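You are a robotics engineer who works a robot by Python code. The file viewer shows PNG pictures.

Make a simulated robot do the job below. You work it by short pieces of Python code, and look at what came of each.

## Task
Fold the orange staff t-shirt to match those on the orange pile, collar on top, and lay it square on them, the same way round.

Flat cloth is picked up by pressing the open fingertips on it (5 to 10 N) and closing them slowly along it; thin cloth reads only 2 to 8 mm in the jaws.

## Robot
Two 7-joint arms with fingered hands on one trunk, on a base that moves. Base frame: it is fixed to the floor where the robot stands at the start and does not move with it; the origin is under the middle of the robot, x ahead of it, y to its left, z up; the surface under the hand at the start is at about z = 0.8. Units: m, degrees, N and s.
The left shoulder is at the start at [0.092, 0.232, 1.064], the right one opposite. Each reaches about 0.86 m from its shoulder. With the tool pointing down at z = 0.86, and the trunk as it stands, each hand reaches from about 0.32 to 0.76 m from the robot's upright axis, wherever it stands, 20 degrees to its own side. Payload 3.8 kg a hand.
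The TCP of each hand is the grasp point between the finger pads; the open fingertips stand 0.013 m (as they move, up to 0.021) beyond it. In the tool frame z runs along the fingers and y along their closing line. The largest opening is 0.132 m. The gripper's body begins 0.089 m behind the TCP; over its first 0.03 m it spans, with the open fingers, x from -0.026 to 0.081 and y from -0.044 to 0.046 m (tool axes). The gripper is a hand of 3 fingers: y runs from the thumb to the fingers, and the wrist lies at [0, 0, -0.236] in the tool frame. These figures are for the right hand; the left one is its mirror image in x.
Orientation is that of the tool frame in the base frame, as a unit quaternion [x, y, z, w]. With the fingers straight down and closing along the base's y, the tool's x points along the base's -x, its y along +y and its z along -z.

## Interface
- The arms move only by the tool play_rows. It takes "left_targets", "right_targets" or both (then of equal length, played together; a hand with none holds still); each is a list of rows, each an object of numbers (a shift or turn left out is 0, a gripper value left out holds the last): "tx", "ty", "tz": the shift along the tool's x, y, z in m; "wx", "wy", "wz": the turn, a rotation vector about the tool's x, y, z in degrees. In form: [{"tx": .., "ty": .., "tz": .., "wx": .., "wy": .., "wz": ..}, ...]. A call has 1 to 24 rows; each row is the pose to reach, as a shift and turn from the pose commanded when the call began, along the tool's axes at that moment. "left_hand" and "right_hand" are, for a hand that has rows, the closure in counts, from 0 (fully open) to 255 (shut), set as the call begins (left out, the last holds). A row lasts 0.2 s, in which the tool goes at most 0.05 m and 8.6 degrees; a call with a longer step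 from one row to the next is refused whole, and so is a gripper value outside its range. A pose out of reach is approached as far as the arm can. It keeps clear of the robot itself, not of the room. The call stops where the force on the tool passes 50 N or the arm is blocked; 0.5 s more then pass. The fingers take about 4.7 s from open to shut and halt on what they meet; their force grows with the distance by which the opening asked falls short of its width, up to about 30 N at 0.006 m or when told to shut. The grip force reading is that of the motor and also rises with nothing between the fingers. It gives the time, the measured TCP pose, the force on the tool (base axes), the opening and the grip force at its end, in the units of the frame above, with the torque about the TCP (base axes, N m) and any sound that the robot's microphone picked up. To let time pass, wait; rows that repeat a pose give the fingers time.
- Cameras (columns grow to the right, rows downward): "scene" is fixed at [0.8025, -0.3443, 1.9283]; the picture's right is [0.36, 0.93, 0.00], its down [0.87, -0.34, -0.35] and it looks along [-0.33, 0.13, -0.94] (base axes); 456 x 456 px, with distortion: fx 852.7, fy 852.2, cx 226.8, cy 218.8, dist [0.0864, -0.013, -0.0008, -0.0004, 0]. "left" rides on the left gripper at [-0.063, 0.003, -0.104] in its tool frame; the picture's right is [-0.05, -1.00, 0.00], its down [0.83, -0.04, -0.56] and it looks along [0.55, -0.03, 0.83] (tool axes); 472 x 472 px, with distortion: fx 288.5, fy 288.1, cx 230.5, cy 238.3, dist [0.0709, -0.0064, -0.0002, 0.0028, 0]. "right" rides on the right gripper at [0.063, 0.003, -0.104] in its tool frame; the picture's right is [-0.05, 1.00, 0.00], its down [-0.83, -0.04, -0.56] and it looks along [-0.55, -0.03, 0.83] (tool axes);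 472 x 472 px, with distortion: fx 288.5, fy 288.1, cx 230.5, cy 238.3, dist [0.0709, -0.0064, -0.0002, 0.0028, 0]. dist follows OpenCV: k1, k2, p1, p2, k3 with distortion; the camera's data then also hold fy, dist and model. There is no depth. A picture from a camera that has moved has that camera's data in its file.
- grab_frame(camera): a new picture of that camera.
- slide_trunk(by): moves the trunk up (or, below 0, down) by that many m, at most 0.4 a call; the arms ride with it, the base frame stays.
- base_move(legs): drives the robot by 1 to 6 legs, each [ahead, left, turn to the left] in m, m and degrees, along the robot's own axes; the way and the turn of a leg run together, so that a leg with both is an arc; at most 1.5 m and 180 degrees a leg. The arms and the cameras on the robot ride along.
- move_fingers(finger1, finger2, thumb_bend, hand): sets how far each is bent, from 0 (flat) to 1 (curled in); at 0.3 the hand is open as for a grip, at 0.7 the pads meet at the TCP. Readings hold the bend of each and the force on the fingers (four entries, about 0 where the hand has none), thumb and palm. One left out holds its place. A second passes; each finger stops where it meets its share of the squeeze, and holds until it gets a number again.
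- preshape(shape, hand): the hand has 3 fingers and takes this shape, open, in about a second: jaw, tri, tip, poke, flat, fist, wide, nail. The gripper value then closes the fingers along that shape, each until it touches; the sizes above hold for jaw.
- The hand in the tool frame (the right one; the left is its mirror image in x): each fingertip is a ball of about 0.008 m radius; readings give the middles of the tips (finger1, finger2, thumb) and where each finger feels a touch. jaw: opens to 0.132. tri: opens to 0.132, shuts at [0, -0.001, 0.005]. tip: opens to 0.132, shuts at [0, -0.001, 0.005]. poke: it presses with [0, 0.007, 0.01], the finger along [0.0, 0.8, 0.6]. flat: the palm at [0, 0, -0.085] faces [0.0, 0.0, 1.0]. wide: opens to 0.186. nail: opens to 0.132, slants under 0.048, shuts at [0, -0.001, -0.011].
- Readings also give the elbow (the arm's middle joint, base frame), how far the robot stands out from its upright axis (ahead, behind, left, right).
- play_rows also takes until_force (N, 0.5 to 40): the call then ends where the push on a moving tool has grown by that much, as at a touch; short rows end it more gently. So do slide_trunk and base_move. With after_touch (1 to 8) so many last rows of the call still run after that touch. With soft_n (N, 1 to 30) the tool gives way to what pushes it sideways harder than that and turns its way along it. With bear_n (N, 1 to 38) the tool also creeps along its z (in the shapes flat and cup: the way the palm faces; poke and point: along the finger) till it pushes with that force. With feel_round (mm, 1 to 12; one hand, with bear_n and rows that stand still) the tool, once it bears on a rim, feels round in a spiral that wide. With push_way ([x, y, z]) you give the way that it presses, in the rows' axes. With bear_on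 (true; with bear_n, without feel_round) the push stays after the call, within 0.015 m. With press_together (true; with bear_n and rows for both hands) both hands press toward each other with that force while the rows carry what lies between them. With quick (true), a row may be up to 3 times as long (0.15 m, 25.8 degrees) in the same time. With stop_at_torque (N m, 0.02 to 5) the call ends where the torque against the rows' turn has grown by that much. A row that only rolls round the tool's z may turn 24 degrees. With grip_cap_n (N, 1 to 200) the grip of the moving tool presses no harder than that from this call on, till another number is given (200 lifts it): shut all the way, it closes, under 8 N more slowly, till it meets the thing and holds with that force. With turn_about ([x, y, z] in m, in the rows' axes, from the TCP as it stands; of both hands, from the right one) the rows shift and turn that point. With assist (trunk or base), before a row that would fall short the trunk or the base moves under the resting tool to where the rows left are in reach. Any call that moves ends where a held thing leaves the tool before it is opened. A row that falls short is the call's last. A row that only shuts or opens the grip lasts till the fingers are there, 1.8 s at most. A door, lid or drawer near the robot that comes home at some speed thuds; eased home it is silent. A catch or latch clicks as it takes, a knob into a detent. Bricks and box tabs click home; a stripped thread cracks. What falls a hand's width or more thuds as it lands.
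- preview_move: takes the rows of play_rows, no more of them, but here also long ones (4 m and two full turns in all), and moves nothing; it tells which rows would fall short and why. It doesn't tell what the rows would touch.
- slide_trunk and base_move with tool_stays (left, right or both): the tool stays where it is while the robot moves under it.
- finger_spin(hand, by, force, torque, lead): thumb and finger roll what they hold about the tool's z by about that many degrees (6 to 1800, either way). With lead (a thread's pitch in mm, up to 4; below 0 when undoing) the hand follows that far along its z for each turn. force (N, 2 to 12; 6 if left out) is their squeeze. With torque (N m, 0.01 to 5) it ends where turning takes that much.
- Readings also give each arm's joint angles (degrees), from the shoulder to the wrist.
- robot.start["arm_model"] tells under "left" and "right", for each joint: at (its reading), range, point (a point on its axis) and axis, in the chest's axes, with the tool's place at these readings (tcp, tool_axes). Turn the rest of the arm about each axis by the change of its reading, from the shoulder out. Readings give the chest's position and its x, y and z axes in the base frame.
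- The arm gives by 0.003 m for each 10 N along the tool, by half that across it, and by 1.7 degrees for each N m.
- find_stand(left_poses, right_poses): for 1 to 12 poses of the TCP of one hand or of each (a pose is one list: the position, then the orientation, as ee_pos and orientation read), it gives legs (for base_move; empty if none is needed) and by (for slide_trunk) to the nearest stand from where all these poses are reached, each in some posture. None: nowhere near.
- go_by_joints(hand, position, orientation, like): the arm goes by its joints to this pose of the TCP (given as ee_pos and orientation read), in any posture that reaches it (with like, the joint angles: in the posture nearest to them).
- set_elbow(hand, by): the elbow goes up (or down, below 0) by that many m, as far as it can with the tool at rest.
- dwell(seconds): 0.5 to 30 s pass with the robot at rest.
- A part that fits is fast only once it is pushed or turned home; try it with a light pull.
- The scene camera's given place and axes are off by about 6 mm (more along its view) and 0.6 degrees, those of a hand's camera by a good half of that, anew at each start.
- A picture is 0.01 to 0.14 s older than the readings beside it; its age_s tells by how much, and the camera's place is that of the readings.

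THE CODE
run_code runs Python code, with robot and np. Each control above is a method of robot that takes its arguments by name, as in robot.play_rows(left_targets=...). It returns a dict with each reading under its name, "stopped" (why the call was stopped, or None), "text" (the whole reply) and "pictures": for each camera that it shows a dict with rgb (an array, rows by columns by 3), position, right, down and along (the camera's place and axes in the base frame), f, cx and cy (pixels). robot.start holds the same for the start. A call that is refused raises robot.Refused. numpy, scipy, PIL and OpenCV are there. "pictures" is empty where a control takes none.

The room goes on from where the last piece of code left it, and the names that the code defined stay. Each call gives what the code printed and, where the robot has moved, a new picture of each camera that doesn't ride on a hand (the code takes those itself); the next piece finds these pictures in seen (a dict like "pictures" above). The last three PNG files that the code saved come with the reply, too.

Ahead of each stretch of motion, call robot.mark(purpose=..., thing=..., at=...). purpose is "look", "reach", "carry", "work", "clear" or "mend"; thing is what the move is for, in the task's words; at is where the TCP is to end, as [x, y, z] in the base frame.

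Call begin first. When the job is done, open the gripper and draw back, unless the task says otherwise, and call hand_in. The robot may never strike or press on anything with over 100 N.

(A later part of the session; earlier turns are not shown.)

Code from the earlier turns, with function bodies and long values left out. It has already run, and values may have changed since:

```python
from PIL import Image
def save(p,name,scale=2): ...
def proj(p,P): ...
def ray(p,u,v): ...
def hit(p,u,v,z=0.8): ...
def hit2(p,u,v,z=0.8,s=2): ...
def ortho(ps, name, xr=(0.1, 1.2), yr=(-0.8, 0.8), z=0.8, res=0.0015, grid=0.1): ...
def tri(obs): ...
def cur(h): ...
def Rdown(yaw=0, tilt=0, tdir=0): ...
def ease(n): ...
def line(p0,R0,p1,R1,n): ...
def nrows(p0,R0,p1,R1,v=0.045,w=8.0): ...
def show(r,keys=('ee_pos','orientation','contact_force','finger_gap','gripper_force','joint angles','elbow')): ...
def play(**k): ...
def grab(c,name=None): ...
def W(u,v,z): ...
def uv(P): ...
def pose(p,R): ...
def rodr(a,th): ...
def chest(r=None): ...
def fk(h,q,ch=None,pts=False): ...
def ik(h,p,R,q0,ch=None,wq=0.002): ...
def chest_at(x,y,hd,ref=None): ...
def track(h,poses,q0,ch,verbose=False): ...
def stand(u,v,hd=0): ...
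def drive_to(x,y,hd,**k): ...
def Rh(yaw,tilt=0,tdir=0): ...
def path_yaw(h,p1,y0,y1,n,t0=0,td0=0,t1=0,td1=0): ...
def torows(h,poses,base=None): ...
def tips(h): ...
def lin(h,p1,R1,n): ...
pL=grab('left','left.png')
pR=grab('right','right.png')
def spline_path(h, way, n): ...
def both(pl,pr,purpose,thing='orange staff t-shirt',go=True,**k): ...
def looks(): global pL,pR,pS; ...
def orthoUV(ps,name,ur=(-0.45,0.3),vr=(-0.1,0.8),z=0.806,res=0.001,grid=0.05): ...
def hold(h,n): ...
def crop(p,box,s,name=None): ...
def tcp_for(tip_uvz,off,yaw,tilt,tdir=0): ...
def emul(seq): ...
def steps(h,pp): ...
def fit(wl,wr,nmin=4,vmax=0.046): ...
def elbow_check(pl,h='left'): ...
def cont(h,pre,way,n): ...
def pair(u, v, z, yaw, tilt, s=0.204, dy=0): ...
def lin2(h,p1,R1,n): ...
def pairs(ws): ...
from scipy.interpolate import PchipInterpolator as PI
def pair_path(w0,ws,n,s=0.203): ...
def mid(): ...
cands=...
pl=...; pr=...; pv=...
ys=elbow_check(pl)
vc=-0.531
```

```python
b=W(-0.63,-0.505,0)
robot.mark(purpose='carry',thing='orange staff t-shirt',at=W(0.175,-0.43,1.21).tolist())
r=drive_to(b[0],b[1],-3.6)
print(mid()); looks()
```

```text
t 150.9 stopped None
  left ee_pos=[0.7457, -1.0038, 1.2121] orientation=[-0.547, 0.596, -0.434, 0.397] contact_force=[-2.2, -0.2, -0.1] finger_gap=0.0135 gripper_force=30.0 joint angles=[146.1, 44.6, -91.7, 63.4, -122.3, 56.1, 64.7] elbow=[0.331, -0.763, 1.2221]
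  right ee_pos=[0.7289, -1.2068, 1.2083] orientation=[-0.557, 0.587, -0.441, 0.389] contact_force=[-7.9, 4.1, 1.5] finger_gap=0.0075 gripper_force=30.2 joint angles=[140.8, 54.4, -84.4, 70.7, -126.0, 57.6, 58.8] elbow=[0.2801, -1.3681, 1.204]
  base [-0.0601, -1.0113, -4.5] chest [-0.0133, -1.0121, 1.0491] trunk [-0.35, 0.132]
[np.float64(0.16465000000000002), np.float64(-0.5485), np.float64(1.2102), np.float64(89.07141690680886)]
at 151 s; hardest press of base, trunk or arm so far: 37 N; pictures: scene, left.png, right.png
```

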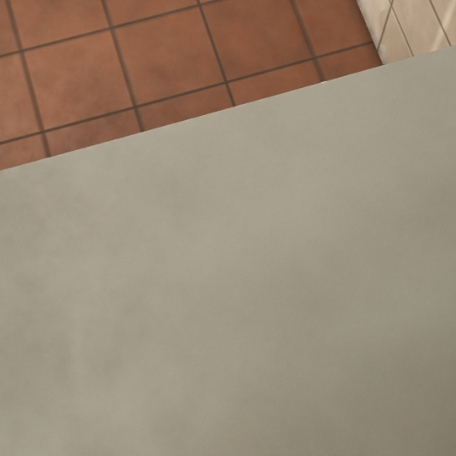

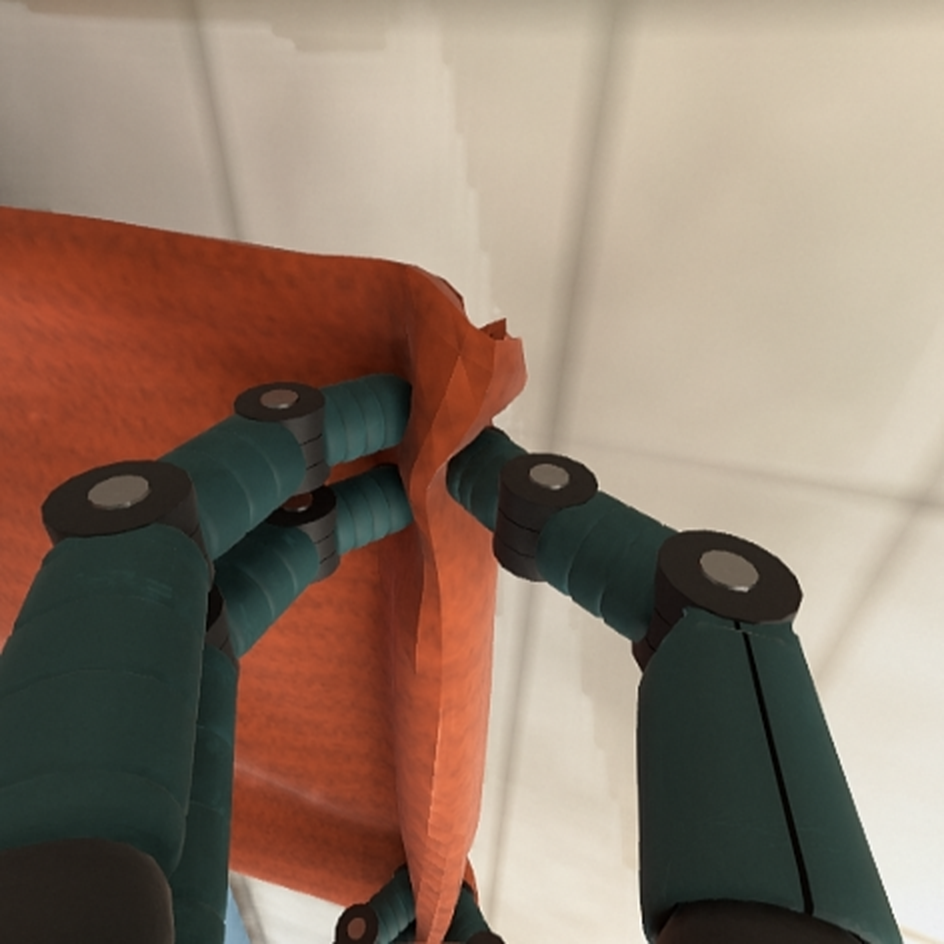

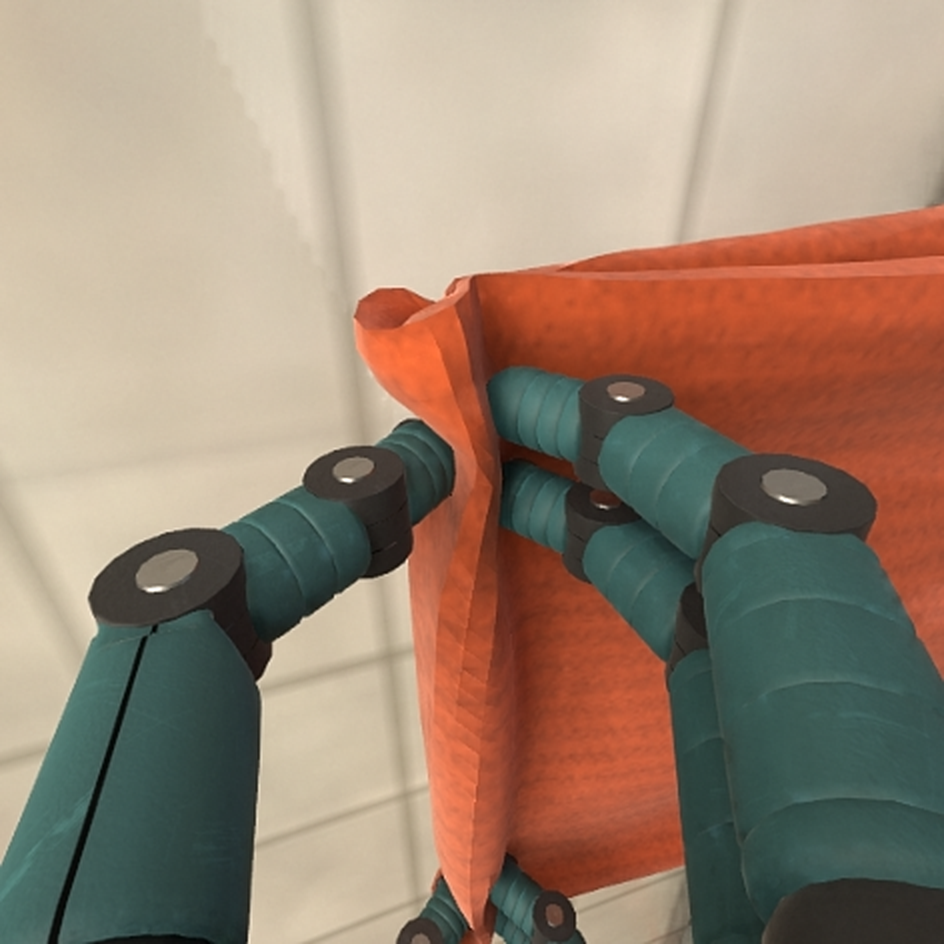

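```python
pl,pr=pair_path(mid()+[72,2],[(0.215,vc-0.004,1.20,90,75,2),(0.243,vc,1.175,90,76,2),(0.243,vc,1.14,90,74,2)],8)
r=both(pl,pr,'carry')
if r:
    pl,pr=pair_path(mid()+[74,2],[(0.18,vc,1.122,90,66,2),(0.11,vc,1.068,90,56,2),(0.06,vc,1.02,90,50,2)],14)
    r=both(pl,pr,'carry')
    looks()
    o1=orthoUV([pL],None,ur=(-0.05,0.35),vr=(-0.75,-0.3),z=0.855); o2=orthoUV([pR],None,ur=(-0.05,0.35),vr=(-0.75,-0.3),z=0.855)
    Image.fromarray(np.hstack([o1,o2])).save('o.png')
```

```text
t 153.4 stopped None
  left ee_pos=[0.8224, -0.9925, 1.1422] orientation=[-0.548, 0.582, -0.439, 0.411] contact_force=[-2.2, 0.2, -0.1] finger_gap=0.0135 gripper_force=30.1 joint angles=[136.3, 35.6, -92.1, 43.9, -126.6, 43.5, 62.2] elbow=[0.3569, -0.8039, 1.165]
  right ee_pos=[0.8099, -1.195, 1.1379] orientation=[-0.558, 0.571, -0.447, 0.403] contact_force=[-8.2, 3.7, 1.6] finger_gap=0.0075 gripper_force=30.3 joint angles=[132.1, 41.5, -84.3, 48.6, -130.3, 42.8, 55.5] elbow=[0.3189, -1.3109, 1.1519]
  base [-0.0601, -1.0114, -4.5] chest [-0.0135, -1.0123, 1.0491] trunk [-0.35, 0.132]
t 157.2 stopped None
  left ee_pos=[0.6413, -0.9784, 1.0215] orientation=[-0.618, 0.663, -0.31, 0.288] contact_force=[-1.6, -0.1, -0.6] finger_gap=0.0129 gripper_force=30.3 joint angles=[139.1, 55.9, -93.6, 95.2, -115.6, 67.9, 78.7] elbow=[0.3329, -0.6951, 1.191]
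  right ee_pos=[0.6266, -1.1808, 1.0182] orientation=[-0.628, 0.652, -0.315, 0.284] contact_force=[-5.1, 3.2, 1.1] finger_gap=0.0075 gripper_force=30.7 joint angles=[132.5, 61.4, -86.0, 98.2, -118.4, 69.6, 71.8] elbow=[0.2731, -1.412, 1.167]
  base [-0.0601, -1.0114, -4.5] chest [-0.0134, -1.0125, 1.0489] trunk [-0.35, 0.132]
at 159 s; hardest press of base, trunk or arm so far: 37 N; pictures: scene, left.png, right.png, o.png
```

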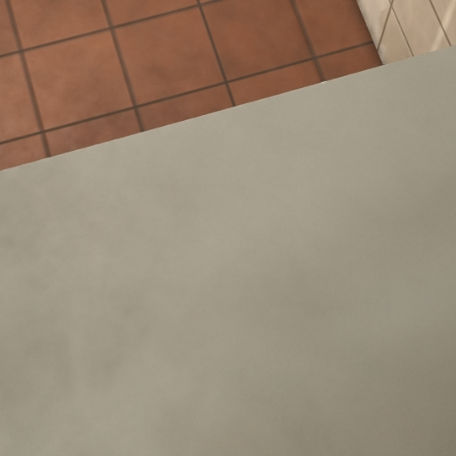

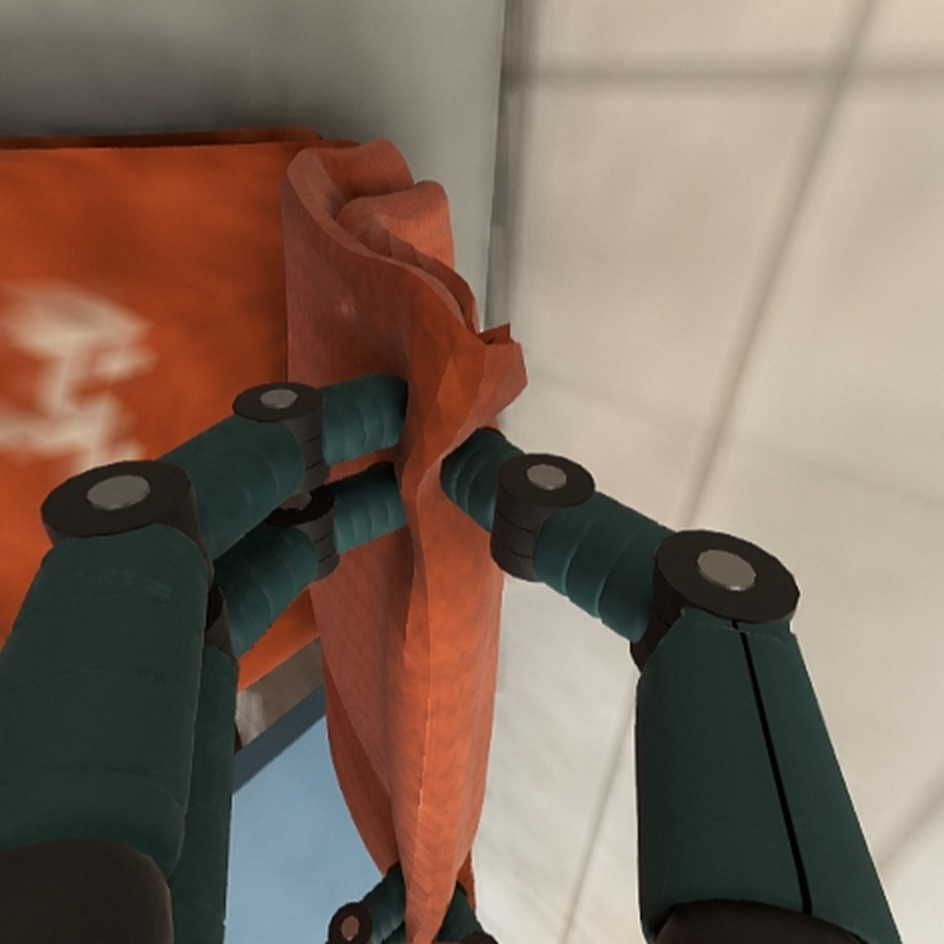

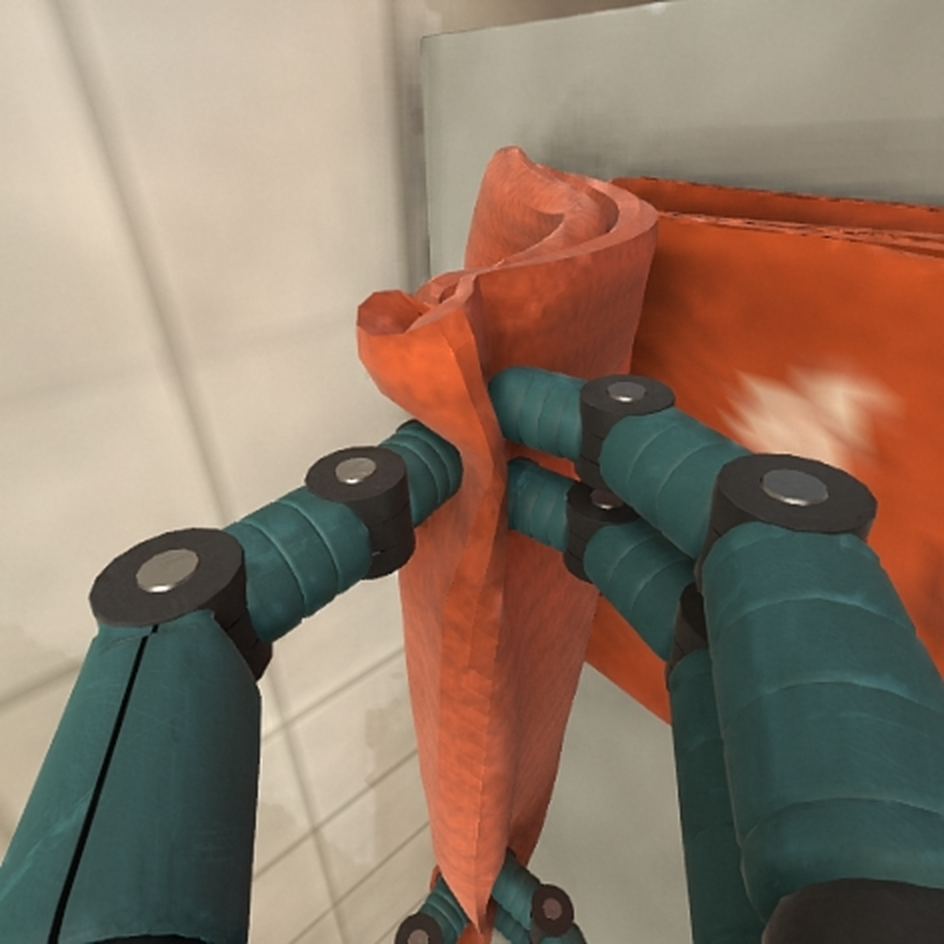

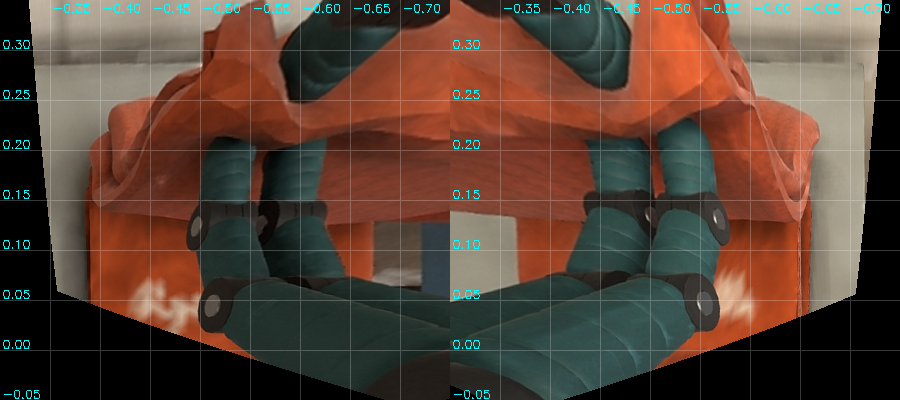

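```python
vc=-0.525
pl,pr=pair_path(mid()+[50,2],[(0.005,vc-0.001,0.955,90,50,2),(-0.045,vc,0.895,90,50,2)],10)
r=both(pl,pr,'carry')
looks()
o1=orthoUV([pL],None,ur=(-0.15,0.35),vr=(-0.75,-0.3),z=0.865); o2=orthoUV([pR],None,ur=(-0.15,0.35),vr=(-0.75,-0.3),z=0.865)
Image.fromarray(np.hstack([o1,o2])).save('o.png')
```

```text
t 165.9 stopped None
  left ee_pos=[0.5376, -0.9664, 0.8976] orientation=[-0.621, 0.66, -0.308, 0.29] contact_force=[-0.8, -0.1, 0.1] finger_gap=0.0129 gripper_force=29.7 joint angles=[129.8, 58.2, -98.1, 122.6, -134.2, 77.0, 105.4] elbow=[0.3419, -0.6728, 1.148]
  right ee_pos=[0.523, -1.1689, 0.8935] orientation=[-0.632, 0.651, -0.31, 0.284] contact_force=[-4.6, 2.9, 1.2] finger_gap=0.0075 gripper_force=30.0 joint angles=[121.5, 64.5, -90.2, 124.9, -136.9, 76.8, 96.2] elbow=[0.2699, -1.4391, 1.118]
  base [-0.0601, -1.0114, -4.5] chest [-0.0135, -1.0124, 1.0496] trunk [-0.35, 0.132]
at 168 s; hardest press of base, trunk or arm so far: 37 N; pictures: scene, left.png, right.png, o.png
```

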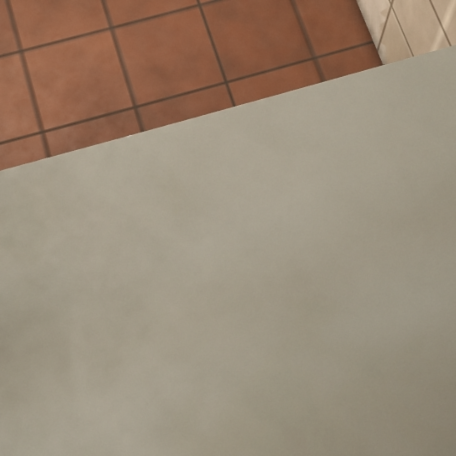

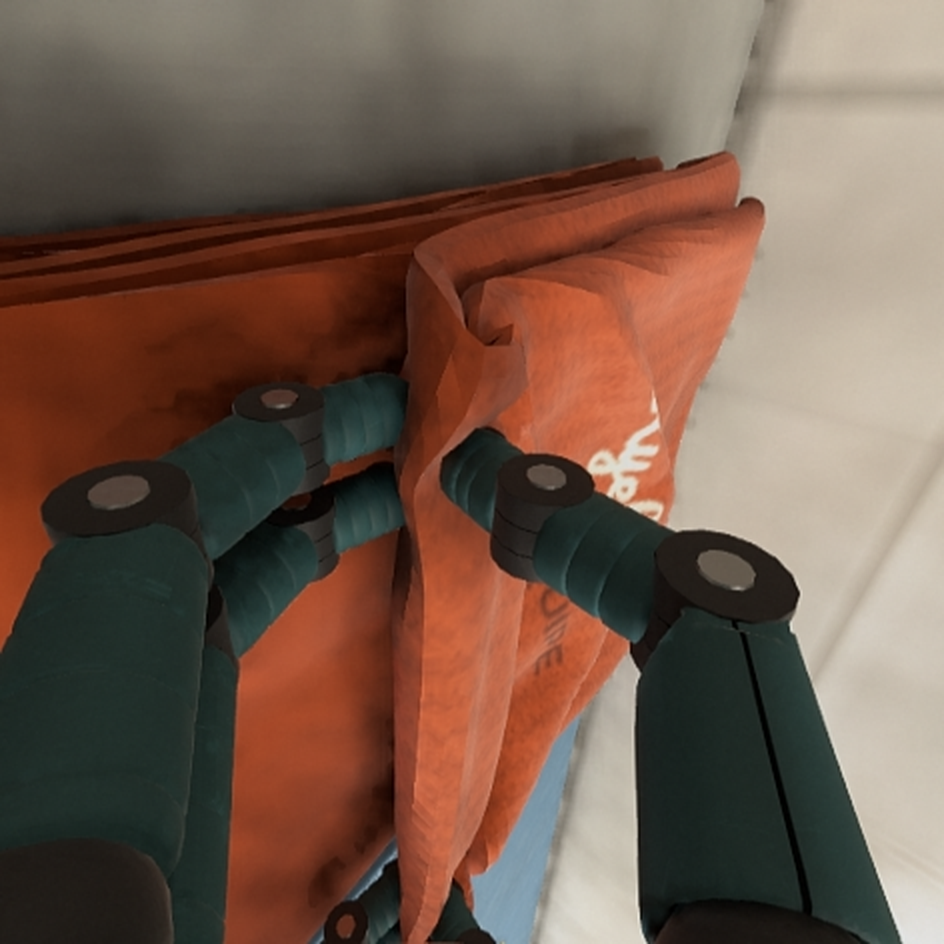

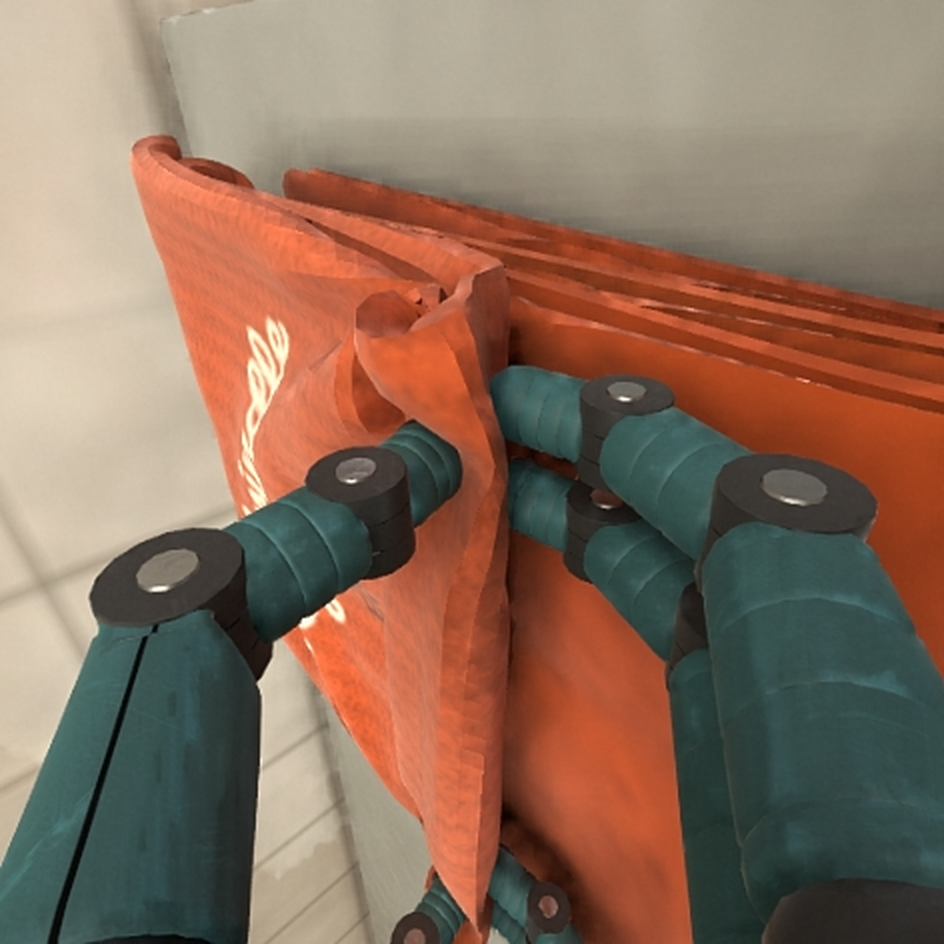

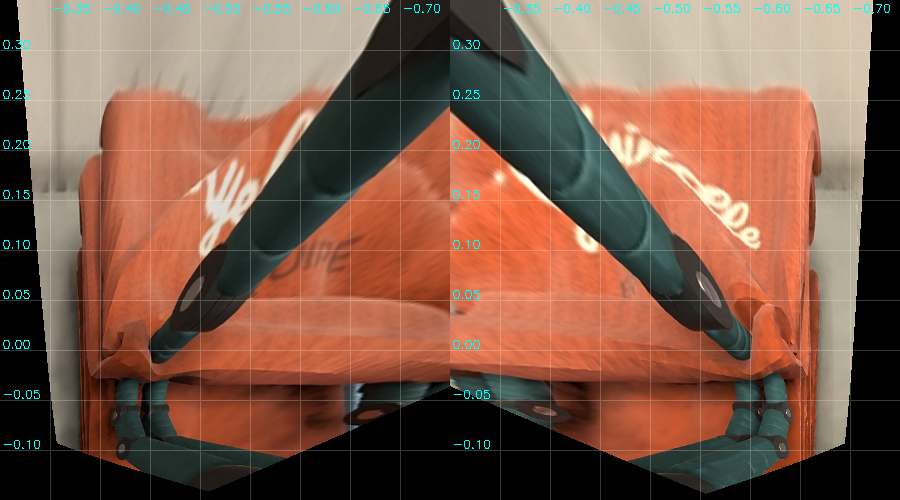

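```python
pLa,pRa=pL,pR
pl,pr=pair_path(mid()+[50,2],[(-0.082,vc,0.893,90,46,2)],5)
r=both(pl,pr,'carry')
looks()
o1=orthoUV([pL],None,ur=(-0.15,0.35),vr=(-0.75,-0.3),z=0.875); o2=orthoUV([pR],None,ur=(-0.15,0.35),vr=(-0.75,-0.3),z=0.875)
Image.fromarray(np.hstack([o1,o2])).save('o.png')
```

```text
t 169.4 stopped None
  left ee_pos=[0.4993, -0.9639, 0.8946] orientation=[-0.626, 0.675, -0.286, 0.267] contact_force=[-0.6, -0.1, 0.2] finger_gap=0.0129 gripper_force=30.1 joint angles=[131.1, 59.4, -97.1, 128.1, -129.1, 79.0, 106.7] elbow=[0.3379, -0.6692, 1.1551]
  right ee_pos=[0.4861, -1.1665, 0.8914] orientation=[-0.638, 0.662, -0.293, 0.261] contact_force=[-4.1, 2.5, 1.2] finger_gap=0.0075 gripper_force=29.8 joint angles=[123.3, 65.1, -90.2, 130.3, -132.1, 80.4, 98.7] elbow=[0.2671, -1.44, 1.1271]
  base [-0.0601, -1.0114, -4.5] chest [-0.0137, -1.0125, 1.0498] trunk [-0.35, 0.132]
at 170 s; hardest press of base, trunk or arm so far: 37 N; pictures: scene, left.png, right.png, o.png
```

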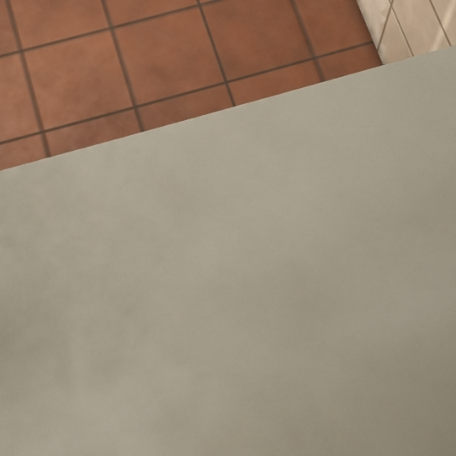

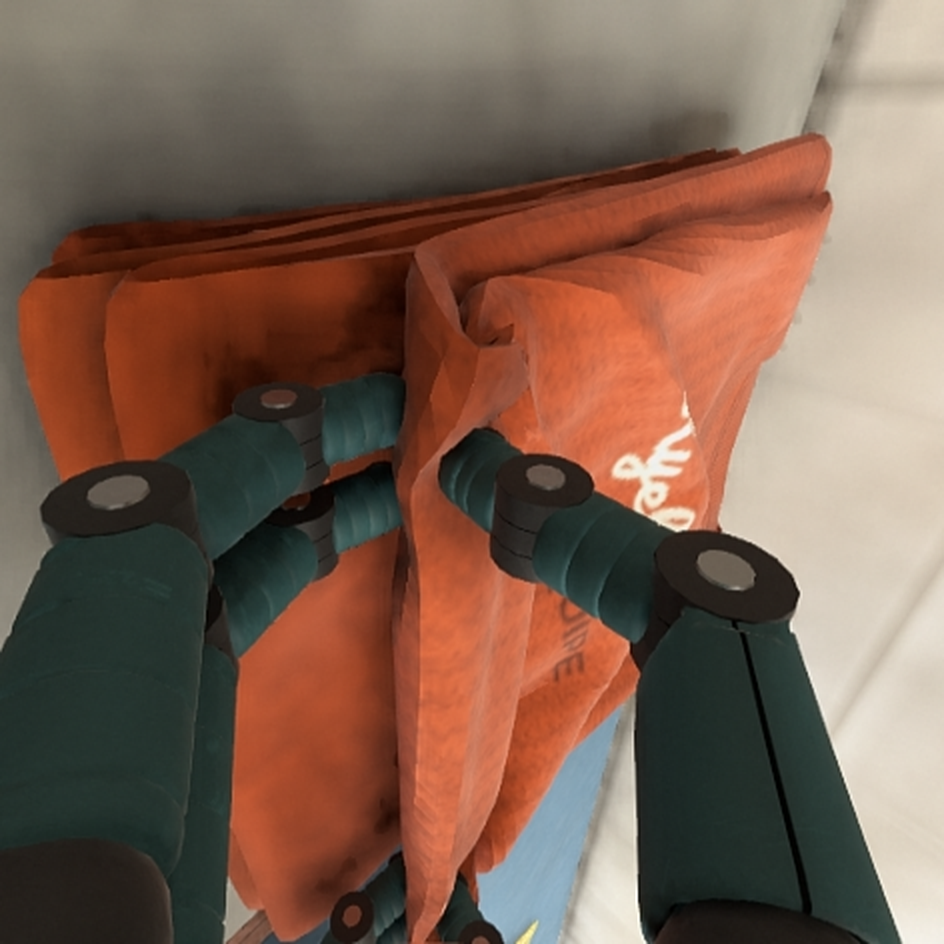

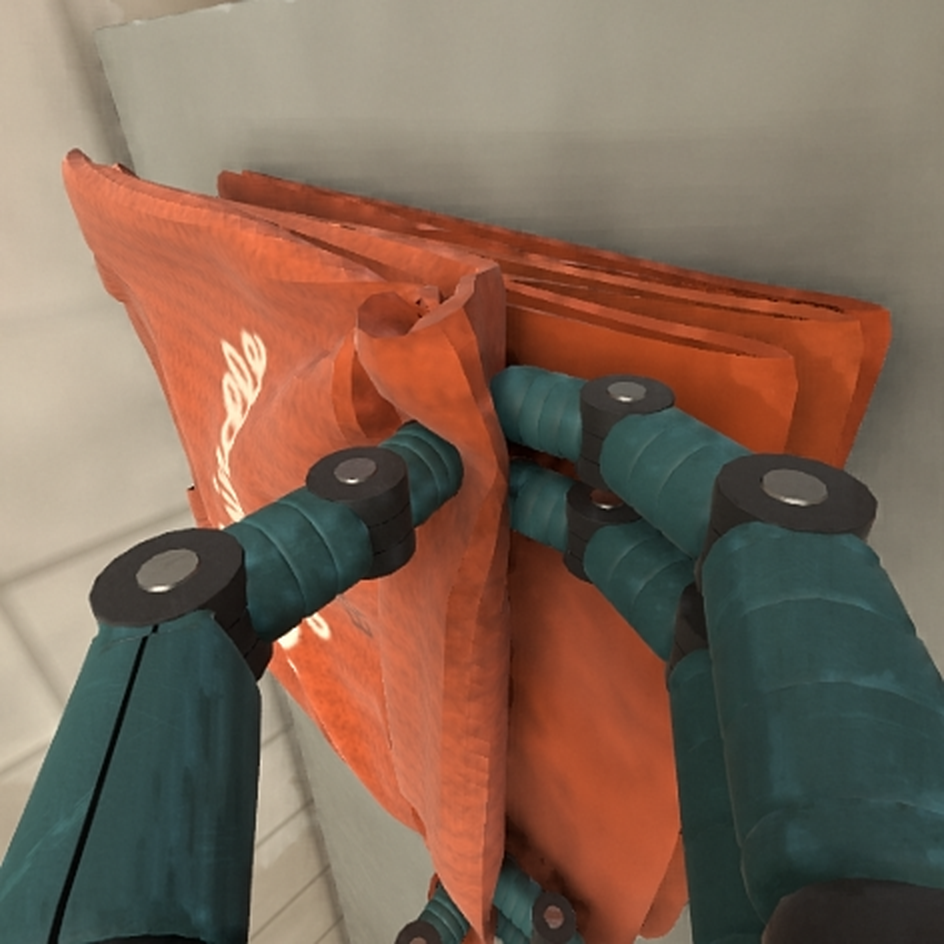

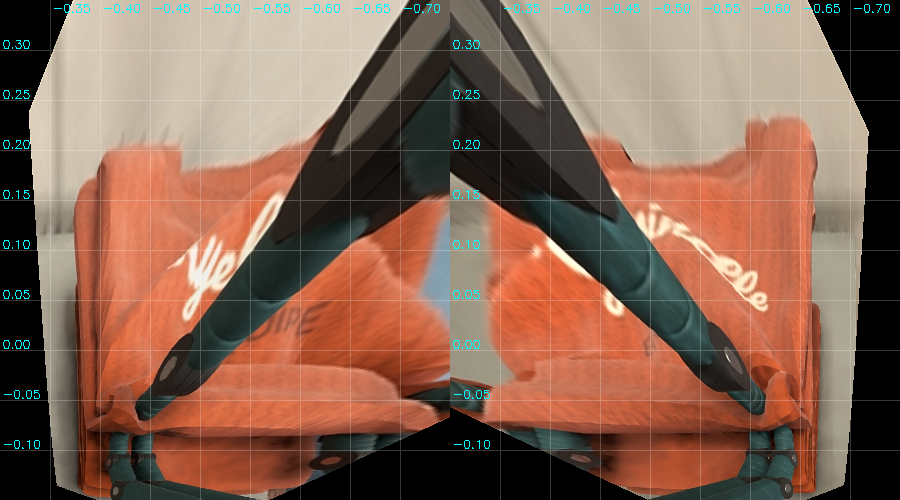

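```python
def triv(obs):
    P=tri(obs); res=[np.round(proj(p,P)*2+.5-np.array([u,v]),0) for p,u,v in obs]; return uv(P),res
print('collar tip L',triv([(pL,778,352),(pR,189,489)]))
print('y loop',triv([(pL,620,467),(pR,290,642)]))
print('pile far right bottom',triv([(pR,220,182),(pRa,285,180)]),'far left',triv([(pL,737,152),(pLa,660,159)]))
print('pile near corners',uv(hit2(pL,108,300,0.848)),uv(hit2(pR,797,365,0.848)),uv(hit2(pL,120,440,0.85)),uv(hit2(pR,788,445,0.85)))
a=crop(pL,(300,50,440,280),5); b=crop(pR,(20,60,160,290),5)
Image.fromarray(np.hstack([np.array(a),np.array(b)])).save('z.png')
```

```text
collar tip L (array([ 0.1936, -0.4777,  0.8771]), [array([-1., -0.]), array([-0.,  0.])])
y loop (array([ 0.0278, -0.48  ,  0.8884]), [array([22.,  6.]), array([19., -5.])])
pile far right bottom (array([ 0.2155, -0.6462,  0.8008]), [array([0., 0.]), array([ 0., -0.])]) far left (array([ 0.2272, -0.3882,  0.8101]), [array([-0., -0.]), array([-0.,  0.])])
pile near corners [-0.1266 -0.3945  0.848 ] [-0.1256 -0.6454  0.848 ] [-0.1324 -0.4199  0.85  ] [-0.1291 -0.6308  0.85  ]
at 170 s; hardest press of base, trunk or arm so far: 37 N; pictures: z.png
```

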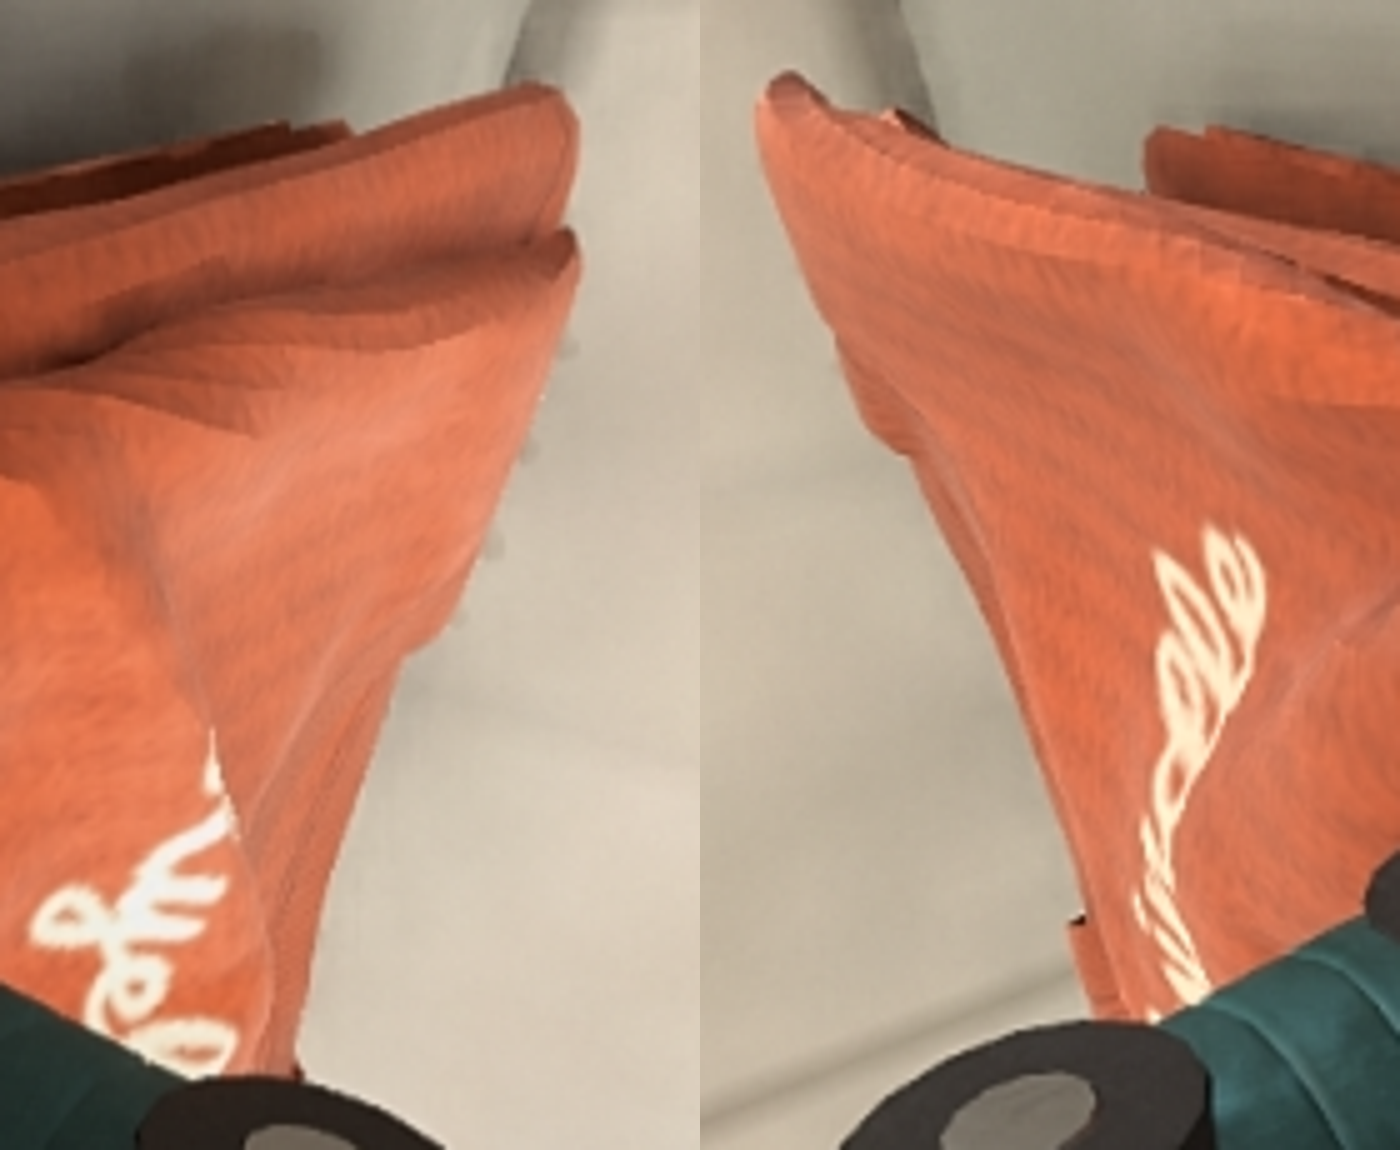

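```python
m=mid()
pl,pr=pair_path(m+[46,2],[(-0.115,vc,0.897,90,40,2),(-0.15,vc,0.915,90,30,2),(-0.15,vc,0.97,90,22,1),(-0.10,vc,1.05,90,20,0)],15)
pl=hold('left',3)+pl; pr=hold('right',3)+pr
r=both(pl,pr,'clear',left_hand=186,right_hand=186)
if r:
    looks()
    o1=orthoUV([pL],None,ur=(-0.2,0.3),vr=(-0.75,-0.3),z=0.872); o2=orthoUV([pR],None,ur=(-0.2,0.3),vr=(-0.75,-0.3),z=0.872)
    Image.fromarray(np.hstack([o1,o2])).save('o.png')
```

```text
t 174.7 stopped None
  left ee_pos=[0.4814, -0.9629, 1.0521] orientation=[-0.674, 0.718, -0.125, 0.12] contact_force=[-0.9, 0.5, -0.3] finger_gap=0.0378 gripper_force=0.0 joint angles=[145.9, 60.1, -83.6, 99.8, -78.3, 90.2, 71.9] elbow=[0.3082, -0.6781, 1.2271]
  right ee_pos=[0.4684, -1.1668, 1.0481] orientation=[-0.674, 0.718, -0.123, 0.117] contact_force=[-1.8, 1.2, 0.3] finger_gap=0.0369 gripper_force=0.0 joint angles=[140.2, 64.6, -77.5, 101.9, -80.5, 92.8, 68.0] elbow=[0.2499, -1.4189, 1.2061]
  base [-0.0601, -1.0114, -4.5] chest [-0.0138, -1.0125, 1.0499] trunk [-0.35, 0.132]
at 175 s; hardest press of base, trunk or arm so far: 37 N; pictures: scene, left.png, right.png, o.png
```

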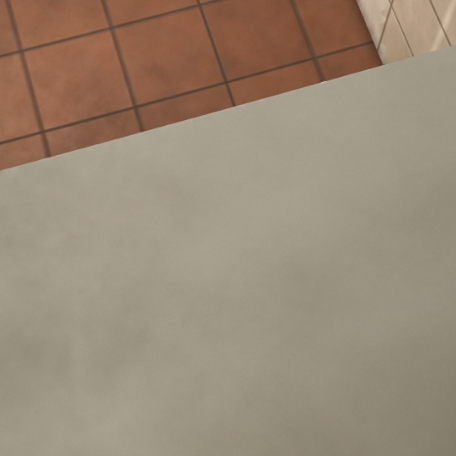

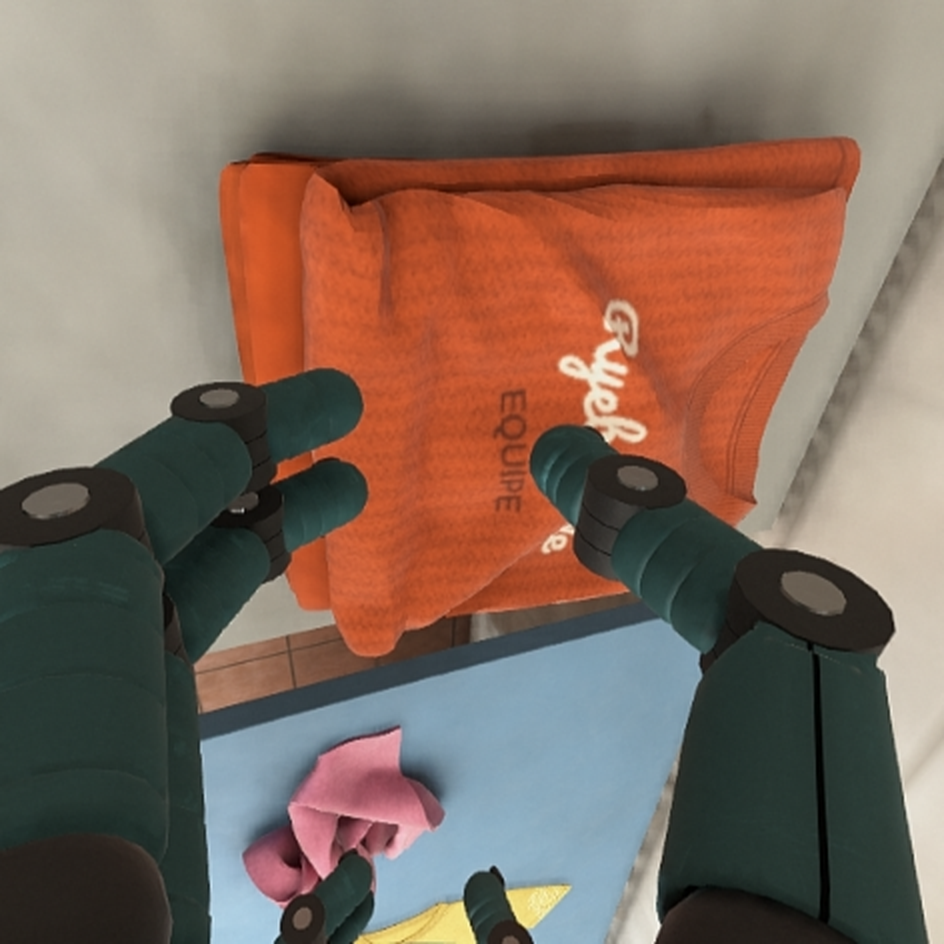

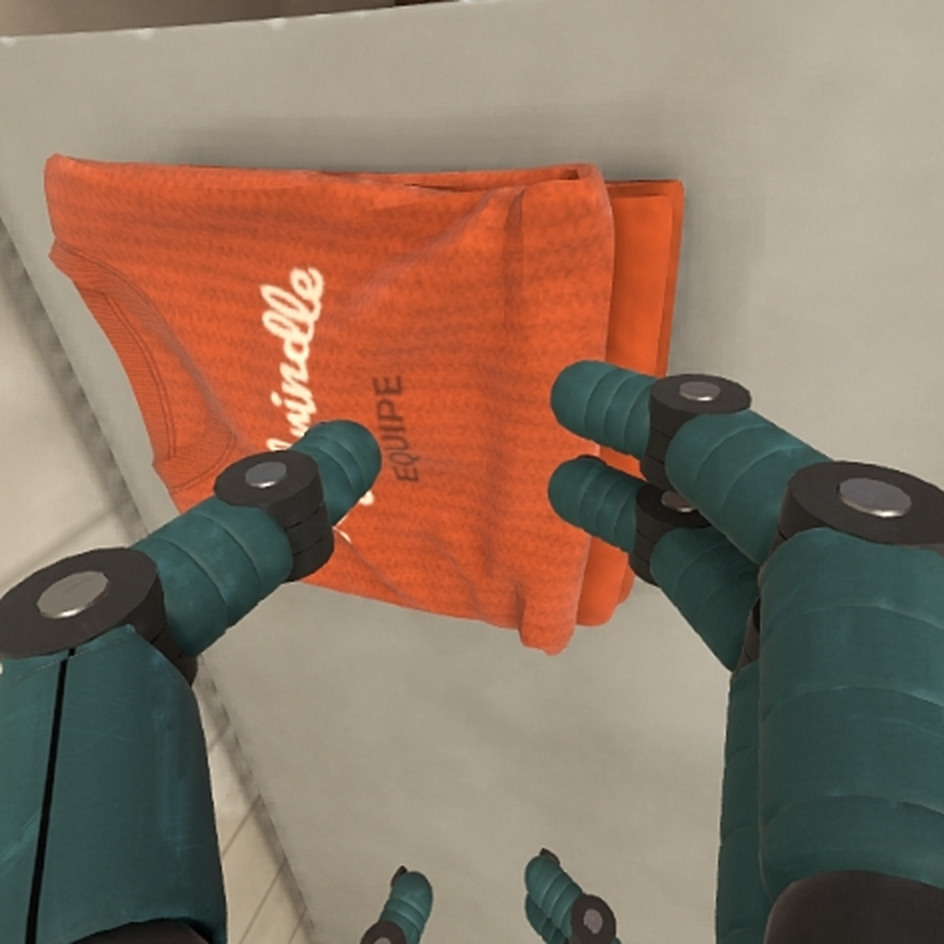

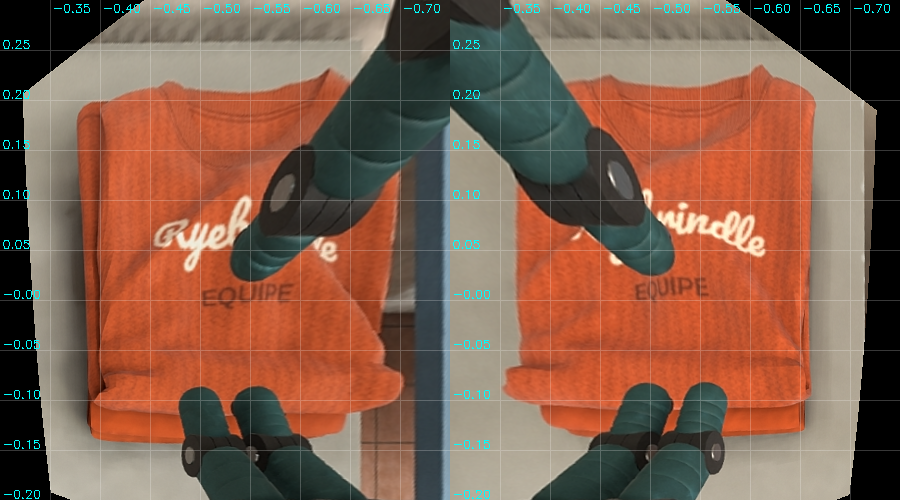

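```python
print('E first',triv([(pL,512,398),(pR,408,473)]))
print('E last',triv([(pL,508,503),(pR,387,384)]))
print('e end',triv([(pL,553,546),(pR,307,277)]))
print('collar tip R',triv([(pL,756,503),(pR,49,256)]),'L',triv([(pL,829,303),(pR,152,463)]))
print('roll corner L',triv([(pL,316,174),(pR,553,654)]),'R',triv([(pL,368,657),(pR,590,168)]))
a=crop(pL,(100,60,260,340),4); b=crop(pR,(200,60,360,340),4)
Image.fromarray(np.hstack([np.array(a),np.array(b)])).save('z.png')
ims=[]
for z in(0.87,0.885,0.90):
    o1=orthoUV([pL],None,ur=(-0.17,0.27),vr=(-0.72,-0.34),z=z); o2=orthoUV([pR],None,ur=(-0.17,0.27),vr=(-0.72,-0.34),z=z)
    ims.append(np.vstack([o1,o2]))
Image.fromarray(np.hstack(ims)).save('o.png')
```

```text
E first (array([-0.0021, -0.501 ,  0.8843]), [array([4., 0.]), array([ 4., -0.])])
E last (array([-0.0031, -0.5652,  0.8969]), [array([4., 1.]), array([ 5., -0.])])
e end (array([ 0.0386, -0.6153,  0.8894]), [array([3., 1.]), array([ 4., -0.])])
collar tip R (array([ 0.2141, -0.6157,  0.886 ]), [array([1., 1.]), array([ 2., -0.])]) L (array([ 0.2176, -0.4656,  0.8752]), [array([2., 0.]), array([ 2., -1.])])
roll corner L (array([-0.1002, -0.3903,  0.9006]), [array([12.,  1.]), array([7., 1.])]) R (array([-0.0973, -0.6627,  0.9034]), [array([-2.,  0.]), array([-4.,  0.])])
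at 175 s; hardest press of base, trunk or arm so far: 37 N; pictures: z.png, o.png
```

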